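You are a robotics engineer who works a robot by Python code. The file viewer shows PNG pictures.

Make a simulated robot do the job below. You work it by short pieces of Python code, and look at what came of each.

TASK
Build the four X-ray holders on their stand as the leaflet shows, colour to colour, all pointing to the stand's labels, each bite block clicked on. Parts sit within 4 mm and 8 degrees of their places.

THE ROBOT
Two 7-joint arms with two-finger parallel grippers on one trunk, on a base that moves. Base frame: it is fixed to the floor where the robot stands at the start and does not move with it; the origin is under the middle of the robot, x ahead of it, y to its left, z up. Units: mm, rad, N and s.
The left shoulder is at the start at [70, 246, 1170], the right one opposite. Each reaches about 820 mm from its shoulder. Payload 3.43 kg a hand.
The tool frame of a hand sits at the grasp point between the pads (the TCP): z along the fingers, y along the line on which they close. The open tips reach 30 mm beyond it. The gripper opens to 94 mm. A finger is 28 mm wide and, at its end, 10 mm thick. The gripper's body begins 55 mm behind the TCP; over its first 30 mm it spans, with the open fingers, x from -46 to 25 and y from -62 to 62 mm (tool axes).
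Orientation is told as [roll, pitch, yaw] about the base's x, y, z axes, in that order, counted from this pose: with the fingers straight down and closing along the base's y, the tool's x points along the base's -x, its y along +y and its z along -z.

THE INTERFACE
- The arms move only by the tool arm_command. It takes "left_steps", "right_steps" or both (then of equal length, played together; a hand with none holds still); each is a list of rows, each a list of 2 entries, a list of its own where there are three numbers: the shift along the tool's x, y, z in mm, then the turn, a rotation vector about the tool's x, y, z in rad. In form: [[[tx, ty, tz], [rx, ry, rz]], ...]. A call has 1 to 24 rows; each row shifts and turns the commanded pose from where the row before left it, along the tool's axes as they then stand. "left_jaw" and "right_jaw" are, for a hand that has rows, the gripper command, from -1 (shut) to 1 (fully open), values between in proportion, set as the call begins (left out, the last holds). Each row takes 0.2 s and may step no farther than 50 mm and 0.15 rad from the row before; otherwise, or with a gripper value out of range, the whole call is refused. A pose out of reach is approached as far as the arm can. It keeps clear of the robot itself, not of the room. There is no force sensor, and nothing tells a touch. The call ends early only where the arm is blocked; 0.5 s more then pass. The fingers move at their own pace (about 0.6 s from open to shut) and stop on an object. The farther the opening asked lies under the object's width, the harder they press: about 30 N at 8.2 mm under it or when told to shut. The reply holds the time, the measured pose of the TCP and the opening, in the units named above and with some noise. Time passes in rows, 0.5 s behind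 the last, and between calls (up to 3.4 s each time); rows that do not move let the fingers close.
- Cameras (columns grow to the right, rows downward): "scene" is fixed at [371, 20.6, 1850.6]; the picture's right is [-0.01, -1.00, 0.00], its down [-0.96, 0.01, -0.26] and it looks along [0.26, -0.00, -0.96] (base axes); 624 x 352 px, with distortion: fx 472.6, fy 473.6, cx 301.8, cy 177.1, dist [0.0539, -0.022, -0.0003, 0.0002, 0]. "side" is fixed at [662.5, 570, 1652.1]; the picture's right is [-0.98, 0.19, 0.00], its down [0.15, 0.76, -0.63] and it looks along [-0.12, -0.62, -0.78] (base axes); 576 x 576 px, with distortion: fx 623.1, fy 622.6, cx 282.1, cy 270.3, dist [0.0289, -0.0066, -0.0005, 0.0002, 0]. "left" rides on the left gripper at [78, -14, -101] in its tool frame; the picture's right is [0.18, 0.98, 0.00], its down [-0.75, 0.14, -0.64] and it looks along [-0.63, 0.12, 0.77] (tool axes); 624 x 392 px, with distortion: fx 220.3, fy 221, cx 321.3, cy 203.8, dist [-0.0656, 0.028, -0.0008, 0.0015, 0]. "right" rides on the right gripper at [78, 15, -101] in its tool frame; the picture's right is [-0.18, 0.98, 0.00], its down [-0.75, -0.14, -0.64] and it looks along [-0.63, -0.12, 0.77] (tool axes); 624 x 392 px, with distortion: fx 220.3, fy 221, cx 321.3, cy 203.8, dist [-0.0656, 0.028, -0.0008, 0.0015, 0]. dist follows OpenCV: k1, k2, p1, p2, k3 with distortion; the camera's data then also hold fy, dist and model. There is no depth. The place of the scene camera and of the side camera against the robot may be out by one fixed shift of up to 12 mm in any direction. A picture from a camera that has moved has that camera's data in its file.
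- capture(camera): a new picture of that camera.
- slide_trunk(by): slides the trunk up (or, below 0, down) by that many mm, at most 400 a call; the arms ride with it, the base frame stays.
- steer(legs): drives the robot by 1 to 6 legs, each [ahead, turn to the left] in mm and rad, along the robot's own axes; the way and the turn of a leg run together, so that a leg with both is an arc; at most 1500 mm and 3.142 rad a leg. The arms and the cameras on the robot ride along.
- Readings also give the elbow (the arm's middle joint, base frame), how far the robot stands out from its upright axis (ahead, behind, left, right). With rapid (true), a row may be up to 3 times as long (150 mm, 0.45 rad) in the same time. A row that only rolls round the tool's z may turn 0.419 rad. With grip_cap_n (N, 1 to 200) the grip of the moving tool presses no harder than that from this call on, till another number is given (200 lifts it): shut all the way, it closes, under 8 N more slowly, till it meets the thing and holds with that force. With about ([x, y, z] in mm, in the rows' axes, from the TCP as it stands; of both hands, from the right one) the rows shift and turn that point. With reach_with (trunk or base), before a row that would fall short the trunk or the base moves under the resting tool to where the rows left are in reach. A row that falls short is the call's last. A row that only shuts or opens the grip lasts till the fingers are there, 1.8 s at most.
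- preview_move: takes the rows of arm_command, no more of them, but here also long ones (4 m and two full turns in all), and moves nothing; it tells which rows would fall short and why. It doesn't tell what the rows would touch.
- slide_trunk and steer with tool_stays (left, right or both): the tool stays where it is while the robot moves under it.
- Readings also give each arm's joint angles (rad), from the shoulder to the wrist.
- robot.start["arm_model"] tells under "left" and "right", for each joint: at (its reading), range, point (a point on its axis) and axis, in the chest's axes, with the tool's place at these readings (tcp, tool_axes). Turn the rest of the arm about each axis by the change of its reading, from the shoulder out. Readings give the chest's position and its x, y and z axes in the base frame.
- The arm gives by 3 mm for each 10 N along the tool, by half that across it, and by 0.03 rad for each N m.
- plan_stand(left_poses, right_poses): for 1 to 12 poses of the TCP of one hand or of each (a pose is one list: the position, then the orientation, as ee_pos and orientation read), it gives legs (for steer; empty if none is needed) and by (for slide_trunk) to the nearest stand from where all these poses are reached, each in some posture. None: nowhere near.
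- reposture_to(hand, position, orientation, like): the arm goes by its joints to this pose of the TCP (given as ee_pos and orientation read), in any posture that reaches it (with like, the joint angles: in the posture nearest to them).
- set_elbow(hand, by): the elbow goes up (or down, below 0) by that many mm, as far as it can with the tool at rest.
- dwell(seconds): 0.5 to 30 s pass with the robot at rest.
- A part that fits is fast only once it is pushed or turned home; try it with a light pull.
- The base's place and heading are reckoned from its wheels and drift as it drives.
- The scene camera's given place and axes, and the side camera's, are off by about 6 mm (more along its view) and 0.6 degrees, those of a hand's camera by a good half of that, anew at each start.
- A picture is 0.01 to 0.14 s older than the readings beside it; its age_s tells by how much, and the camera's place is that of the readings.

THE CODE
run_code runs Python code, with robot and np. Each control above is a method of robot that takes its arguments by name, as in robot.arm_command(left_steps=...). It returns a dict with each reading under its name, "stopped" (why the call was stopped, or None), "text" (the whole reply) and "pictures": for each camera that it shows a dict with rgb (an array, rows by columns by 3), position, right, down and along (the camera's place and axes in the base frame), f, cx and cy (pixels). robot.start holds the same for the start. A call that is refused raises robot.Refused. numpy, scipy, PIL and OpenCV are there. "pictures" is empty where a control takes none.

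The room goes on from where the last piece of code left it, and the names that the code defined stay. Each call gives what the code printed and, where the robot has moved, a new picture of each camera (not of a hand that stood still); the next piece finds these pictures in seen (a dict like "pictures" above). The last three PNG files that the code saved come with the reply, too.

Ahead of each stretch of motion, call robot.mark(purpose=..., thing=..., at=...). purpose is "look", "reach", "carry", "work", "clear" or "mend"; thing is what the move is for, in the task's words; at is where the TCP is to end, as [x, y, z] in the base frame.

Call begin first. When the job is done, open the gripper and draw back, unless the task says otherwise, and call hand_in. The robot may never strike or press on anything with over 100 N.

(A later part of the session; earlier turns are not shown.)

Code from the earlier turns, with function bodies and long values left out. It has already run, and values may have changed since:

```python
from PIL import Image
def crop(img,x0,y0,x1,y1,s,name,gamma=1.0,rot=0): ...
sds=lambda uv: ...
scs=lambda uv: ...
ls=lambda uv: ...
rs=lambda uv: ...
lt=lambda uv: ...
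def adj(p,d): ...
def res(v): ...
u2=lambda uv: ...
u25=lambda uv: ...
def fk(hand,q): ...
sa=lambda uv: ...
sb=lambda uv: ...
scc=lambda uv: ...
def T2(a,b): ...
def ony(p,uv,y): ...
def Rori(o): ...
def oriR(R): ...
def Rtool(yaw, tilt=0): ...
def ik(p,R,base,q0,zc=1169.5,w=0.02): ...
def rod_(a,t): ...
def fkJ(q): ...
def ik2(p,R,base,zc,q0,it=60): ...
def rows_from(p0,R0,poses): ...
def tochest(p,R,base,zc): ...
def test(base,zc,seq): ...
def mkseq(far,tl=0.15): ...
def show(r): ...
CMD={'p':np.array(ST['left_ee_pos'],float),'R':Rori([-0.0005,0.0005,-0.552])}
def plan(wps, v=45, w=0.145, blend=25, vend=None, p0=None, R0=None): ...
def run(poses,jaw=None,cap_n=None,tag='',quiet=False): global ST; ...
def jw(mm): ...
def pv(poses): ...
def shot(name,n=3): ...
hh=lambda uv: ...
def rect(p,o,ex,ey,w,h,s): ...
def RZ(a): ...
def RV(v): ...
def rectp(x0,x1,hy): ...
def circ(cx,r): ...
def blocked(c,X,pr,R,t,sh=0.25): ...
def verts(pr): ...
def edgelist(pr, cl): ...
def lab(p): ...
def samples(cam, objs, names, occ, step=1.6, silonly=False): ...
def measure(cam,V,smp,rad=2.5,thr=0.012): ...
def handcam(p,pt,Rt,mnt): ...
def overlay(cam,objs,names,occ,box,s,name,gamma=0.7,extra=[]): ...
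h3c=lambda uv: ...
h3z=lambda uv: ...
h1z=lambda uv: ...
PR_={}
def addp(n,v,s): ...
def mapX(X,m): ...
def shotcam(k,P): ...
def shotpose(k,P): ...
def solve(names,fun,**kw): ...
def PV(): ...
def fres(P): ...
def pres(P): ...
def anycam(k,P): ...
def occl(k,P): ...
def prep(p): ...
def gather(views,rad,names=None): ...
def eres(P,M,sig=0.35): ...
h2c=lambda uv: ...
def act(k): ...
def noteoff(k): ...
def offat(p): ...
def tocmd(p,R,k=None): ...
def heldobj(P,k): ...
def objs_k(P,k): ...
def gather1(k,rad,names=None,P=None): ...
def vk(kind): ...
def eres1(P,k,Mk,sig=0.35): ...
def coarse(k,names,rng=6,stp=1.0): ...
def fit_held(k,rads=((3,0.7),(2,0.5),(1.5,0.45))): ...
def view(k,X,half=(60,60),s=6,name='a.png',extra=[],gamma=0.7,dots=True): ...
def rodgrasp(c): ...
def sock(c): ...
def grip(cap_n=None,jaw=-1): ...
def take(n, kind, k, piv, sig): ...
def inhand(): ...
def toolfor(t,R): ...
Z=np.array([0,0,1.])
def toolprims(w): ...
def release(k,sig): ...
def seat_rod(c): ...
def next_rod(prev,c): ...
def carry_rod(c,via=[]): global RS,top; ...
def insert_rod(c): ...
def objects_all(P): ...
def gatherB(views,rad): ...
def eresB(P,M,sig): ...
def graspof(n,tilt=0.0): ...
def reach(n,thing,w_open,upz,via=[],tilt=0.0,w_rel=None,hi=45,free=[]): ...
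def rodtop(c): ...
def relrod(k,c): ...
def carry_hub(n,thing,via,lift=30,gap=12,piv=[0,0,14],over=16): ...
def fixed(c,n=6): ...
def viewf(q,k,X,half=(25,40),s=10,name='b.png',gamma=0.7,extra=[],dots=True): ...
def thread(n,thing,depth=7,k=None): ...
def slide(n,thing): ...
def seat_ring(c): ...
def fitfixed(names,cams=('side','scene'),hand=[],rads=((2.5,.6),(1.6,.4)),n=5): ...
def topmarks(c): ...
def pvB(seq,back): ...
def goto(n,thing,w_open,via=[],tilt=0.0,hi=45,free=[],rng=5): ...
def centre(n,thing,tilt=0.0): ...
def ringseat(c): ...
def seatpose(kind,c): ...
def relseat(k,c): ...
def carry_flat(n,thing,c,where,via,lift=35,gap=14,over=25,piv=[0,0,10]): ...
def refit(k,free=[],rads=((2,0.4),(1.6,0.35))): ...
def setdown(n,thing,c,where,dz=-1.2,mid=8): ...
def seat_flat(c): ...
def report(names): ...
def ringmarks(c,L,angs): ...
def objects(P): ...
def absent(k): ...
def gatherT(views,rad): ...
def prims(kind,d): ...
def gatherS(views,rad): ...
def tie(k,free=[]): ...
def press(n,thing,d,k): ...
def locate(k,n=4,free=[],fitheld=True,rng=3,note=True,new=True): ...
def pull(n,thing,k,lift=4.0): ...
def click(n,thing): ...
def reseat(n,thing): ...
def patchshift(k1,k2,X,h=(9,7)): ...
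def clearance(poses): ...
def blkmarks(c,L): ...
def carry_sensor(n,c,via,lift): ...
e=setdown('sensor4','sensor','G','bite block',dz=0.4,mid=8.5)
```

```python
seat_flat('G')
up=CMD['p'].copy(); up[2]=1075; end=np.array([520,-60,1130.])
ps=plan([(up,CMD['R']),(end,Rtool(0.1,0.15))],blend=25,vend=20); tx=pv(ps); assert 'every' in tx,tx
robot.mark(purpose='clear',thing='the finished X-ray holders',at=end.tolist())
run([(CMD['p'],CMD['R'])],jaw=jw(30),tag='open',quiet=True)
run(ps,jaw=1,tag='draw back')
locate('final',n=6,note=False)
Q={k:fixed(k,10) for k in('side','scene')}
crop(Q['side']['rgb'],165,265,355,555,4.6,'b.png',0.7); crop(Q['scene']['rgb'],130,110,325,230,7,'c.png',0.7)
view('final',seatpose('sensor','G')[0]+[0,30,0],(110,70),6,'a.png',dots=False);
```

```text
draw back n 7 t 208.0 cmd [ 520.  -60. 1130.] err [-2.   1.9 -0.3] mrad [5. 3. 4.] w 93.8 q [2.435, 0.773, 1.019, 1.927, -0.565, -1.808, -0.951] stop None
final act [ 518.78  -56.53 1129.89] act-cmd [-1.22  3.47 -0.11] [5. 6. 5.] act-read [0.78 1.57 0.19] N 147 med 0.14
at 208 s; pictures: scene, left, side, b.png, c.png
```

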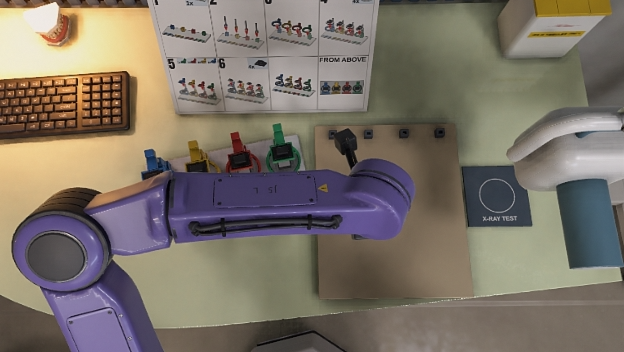

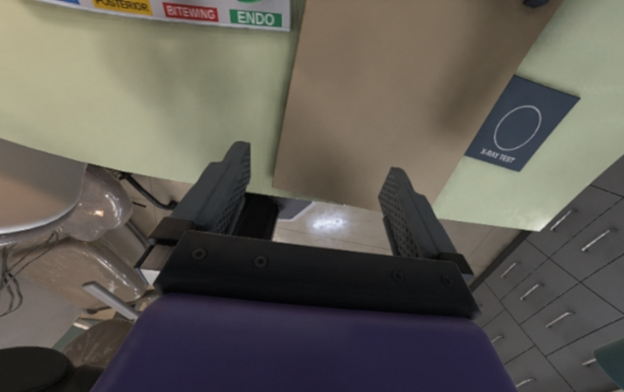

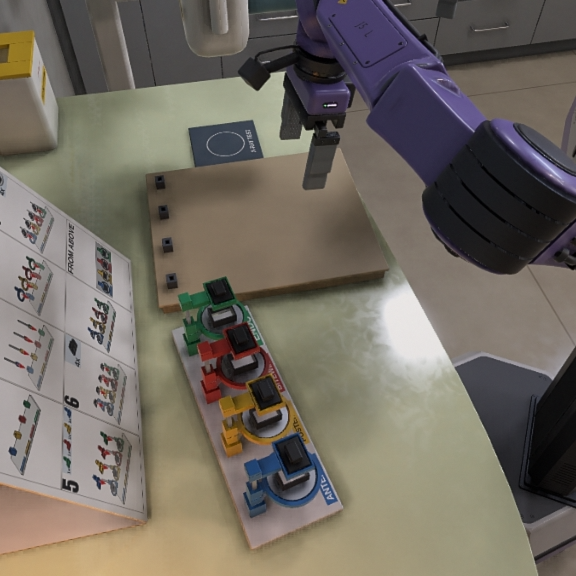

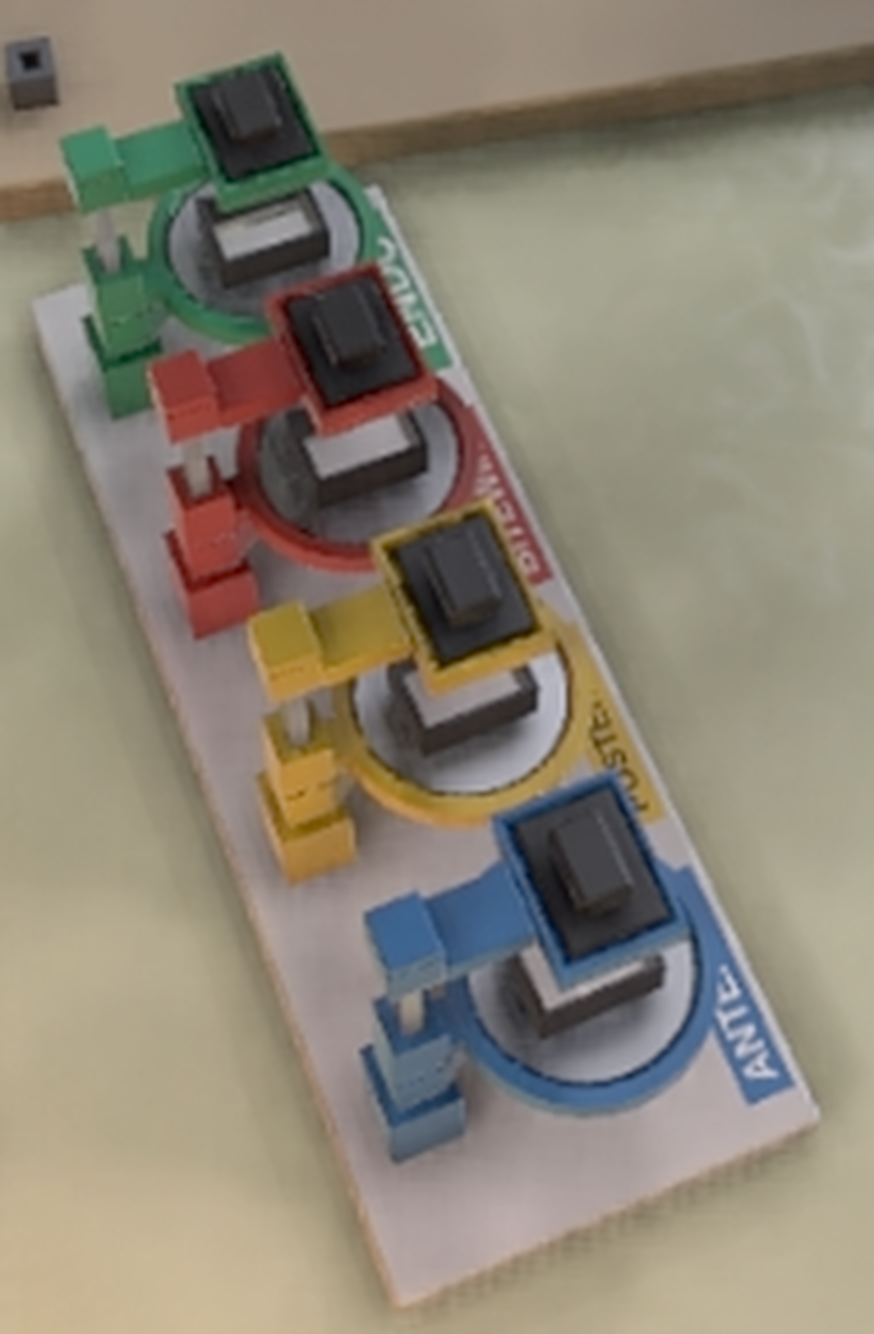

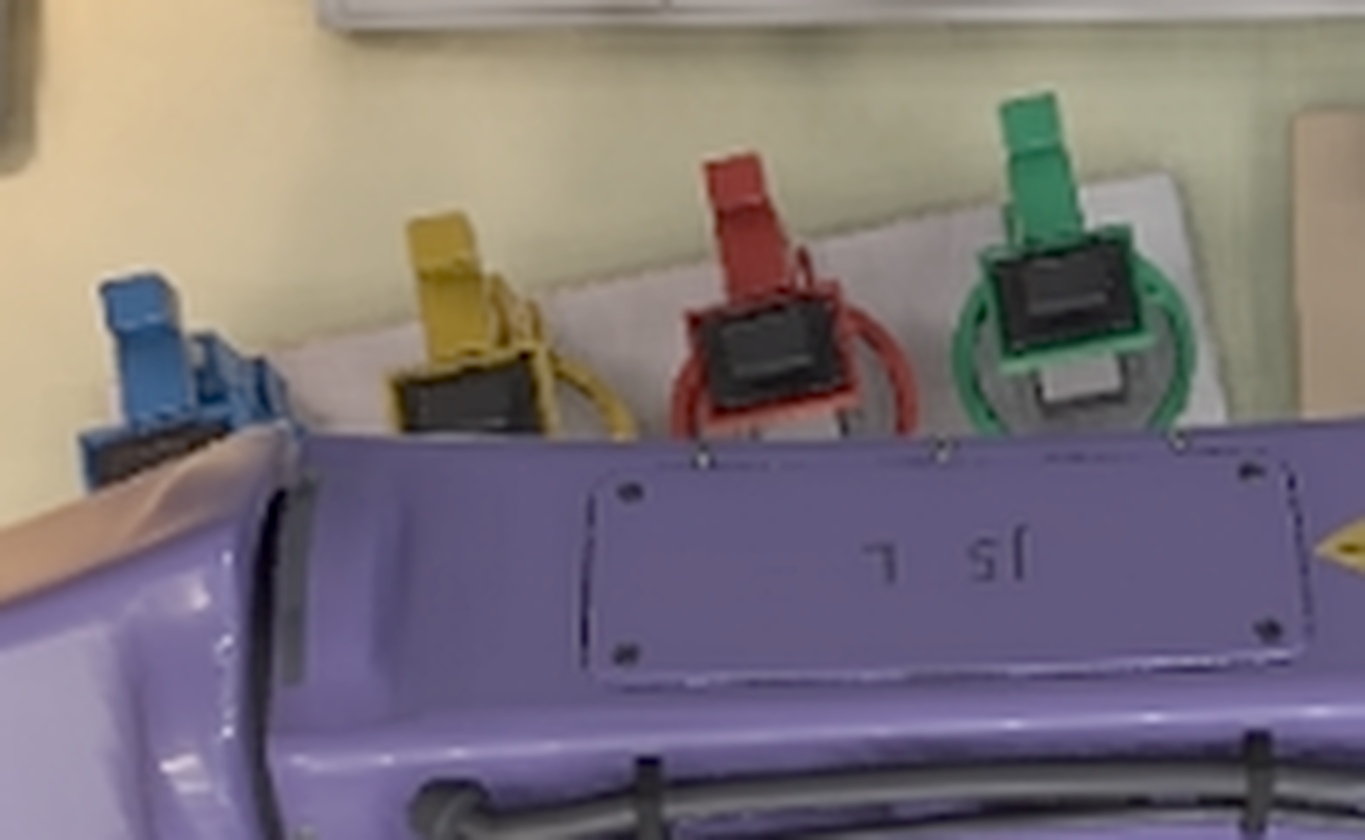

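```python
for c in 'BYRG':
    PR_['at_coll'+c][2]=np.array([1.2,1.2,1.5,.06,.05,.05]); t,R=seatpose('coll',c); PR_['at_coll'+c][1]=np.r_[t,PV()['stand'][3],0,-0.03]; PR_['at_coll'+c][0]=PR_['at_coll'+c][1].copy()
    PR_['at_rod'+c][2]=np.array([.4,.4,1.5,.03,.01,.01]); PR_['at_ring'+c][2]=np.array([.6,.6,1.5,.03,.02,.02]); PR_['at_block'+c][2]=np.array([1,1,1.5,.03,.02,.02])
names=[k+c for k in('rod','ring','coll','block') for c in 'BYRG']
Q=fitfixed(names,cams=('side',),hand=['psensor2','psensor3','psensor4'],rads=((2.5,.6),(1.8,.45),(1.5,.4)))
Image.fromarray(np.hstack([viewf(Q['side'],'final',seatpose('sensor',c)[0]+Z*5,(22,22),9,None,gamma=0.55,dots=False) for c in 'BYRG'])).save('a.png')
Image.fromarray(np.hstack([view(k,seatpose('coll',c)[0]+Z*5,(50,45),7,None,gamma=0.6,dots=False)[:600] for k,c in [('pblockR','G'),('pblockY','R')]])).save('b.png')
```

```text
rodB [-1.43 -0.28 -0.96] yaw 0.0 tilt [-0.59  0.56]
rodY [-1.3  -0.21 -0.91] yaw 0.0 tilt [-0.28  0.23]
rodR [-1.36  0.06 -0.45] yaw -0.1 tilt [-0.16  0.53]
rodG [-1.25  0.61 -0.06] yaw -1.4 tilt [0.32 0.52]
ringB [-0.49  0.12 45.43] yaw -0.3 tilt [-0.35 -2.04]
ringY [-0.31 -0.35 45.77] yaw -0.2 tilt [-0.44 -2.24]
ringR [-0.47 -0.   45.2 ] yaw -0.1 tilt [ 1.35 -1.97]
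ringG [-0.45 -0.38 45.6 ] yaw 0.2 tilt [-1.03 -1.85]
collB [-47.2   -0.54  48.  ] yaw 1.6 tilt [-0.81 -1.98]
collY [-47.41  -0.98  48.14] yaw 2.2 tilt [-0.61 -1.35]
collR [-47.55  -0.37  48.24] yaw 0.3 tilt [ 0.55 -1.82]
collG [-47.86  -0.61  48.08] yaw -0.4 tilt [-0.86 -1.6 ]
blockB [ -1.63   0.46 101.58] yaw 0.4 tilt [-0.37 -0.89]
blockY [ -0.95  -0.26 102.09] yaw -0.5 tilt [ 0.64 -1.83]
blockR [ -0.95  -0.08 102.46] yaw 0.5 tilt [-0.23 -1.47]
blockG [ -1.09  -0.2  101.96] yaw -0.3 tilt [ 1.01 -1.23]
at 208 s; pictures: a.png, b.png
```

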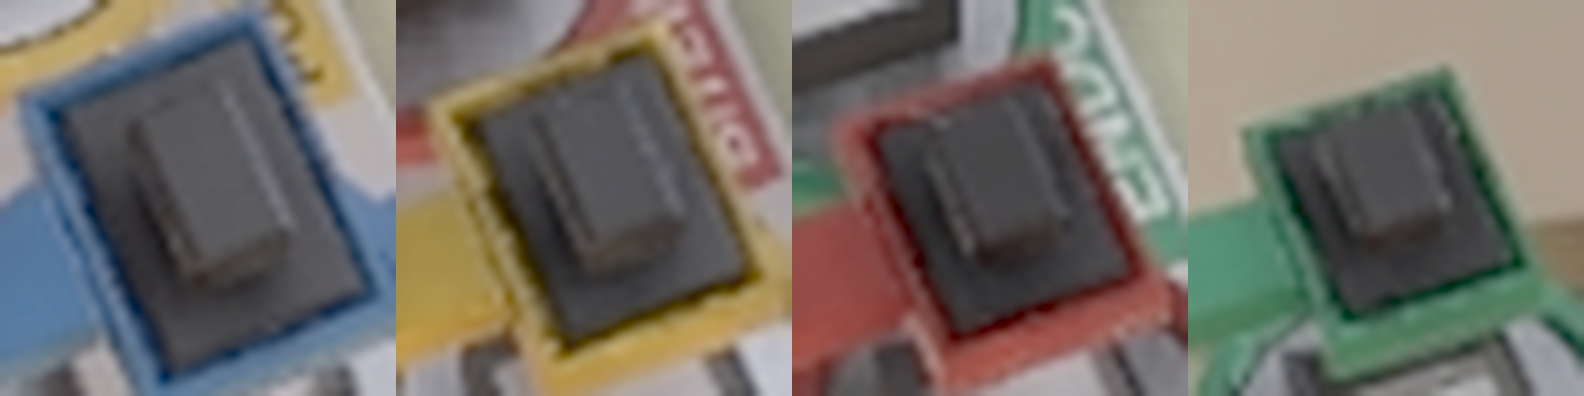

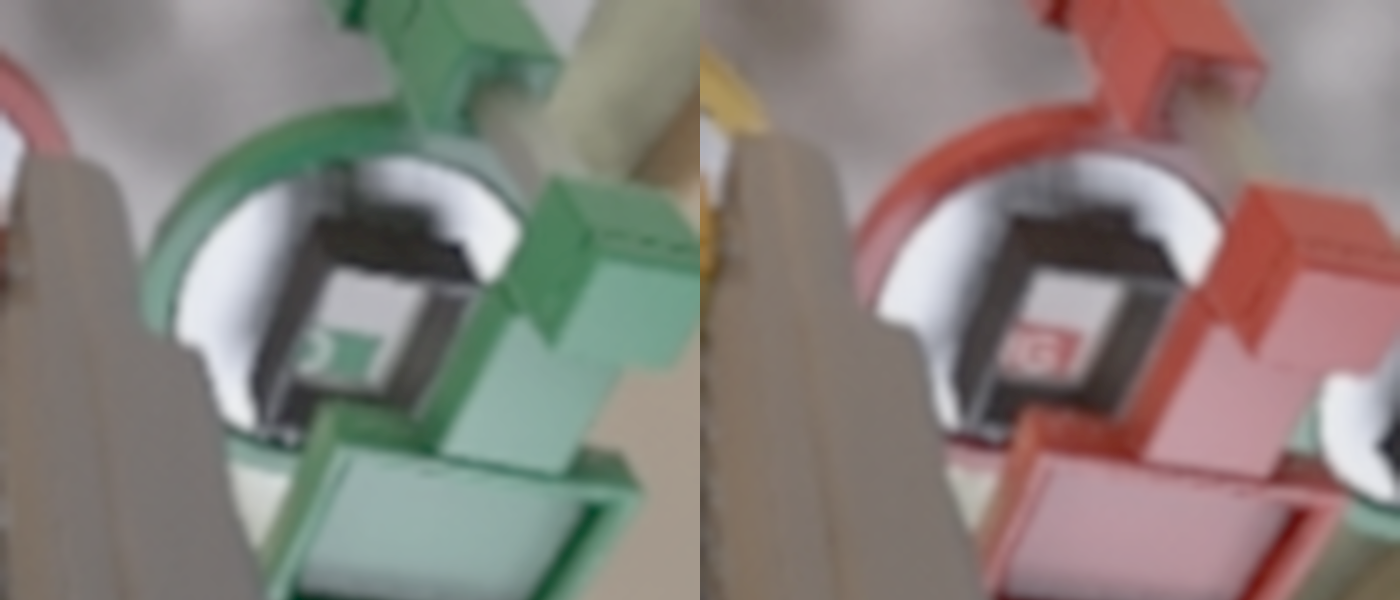

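Request:
hand_in()

```text
Handed in.
```

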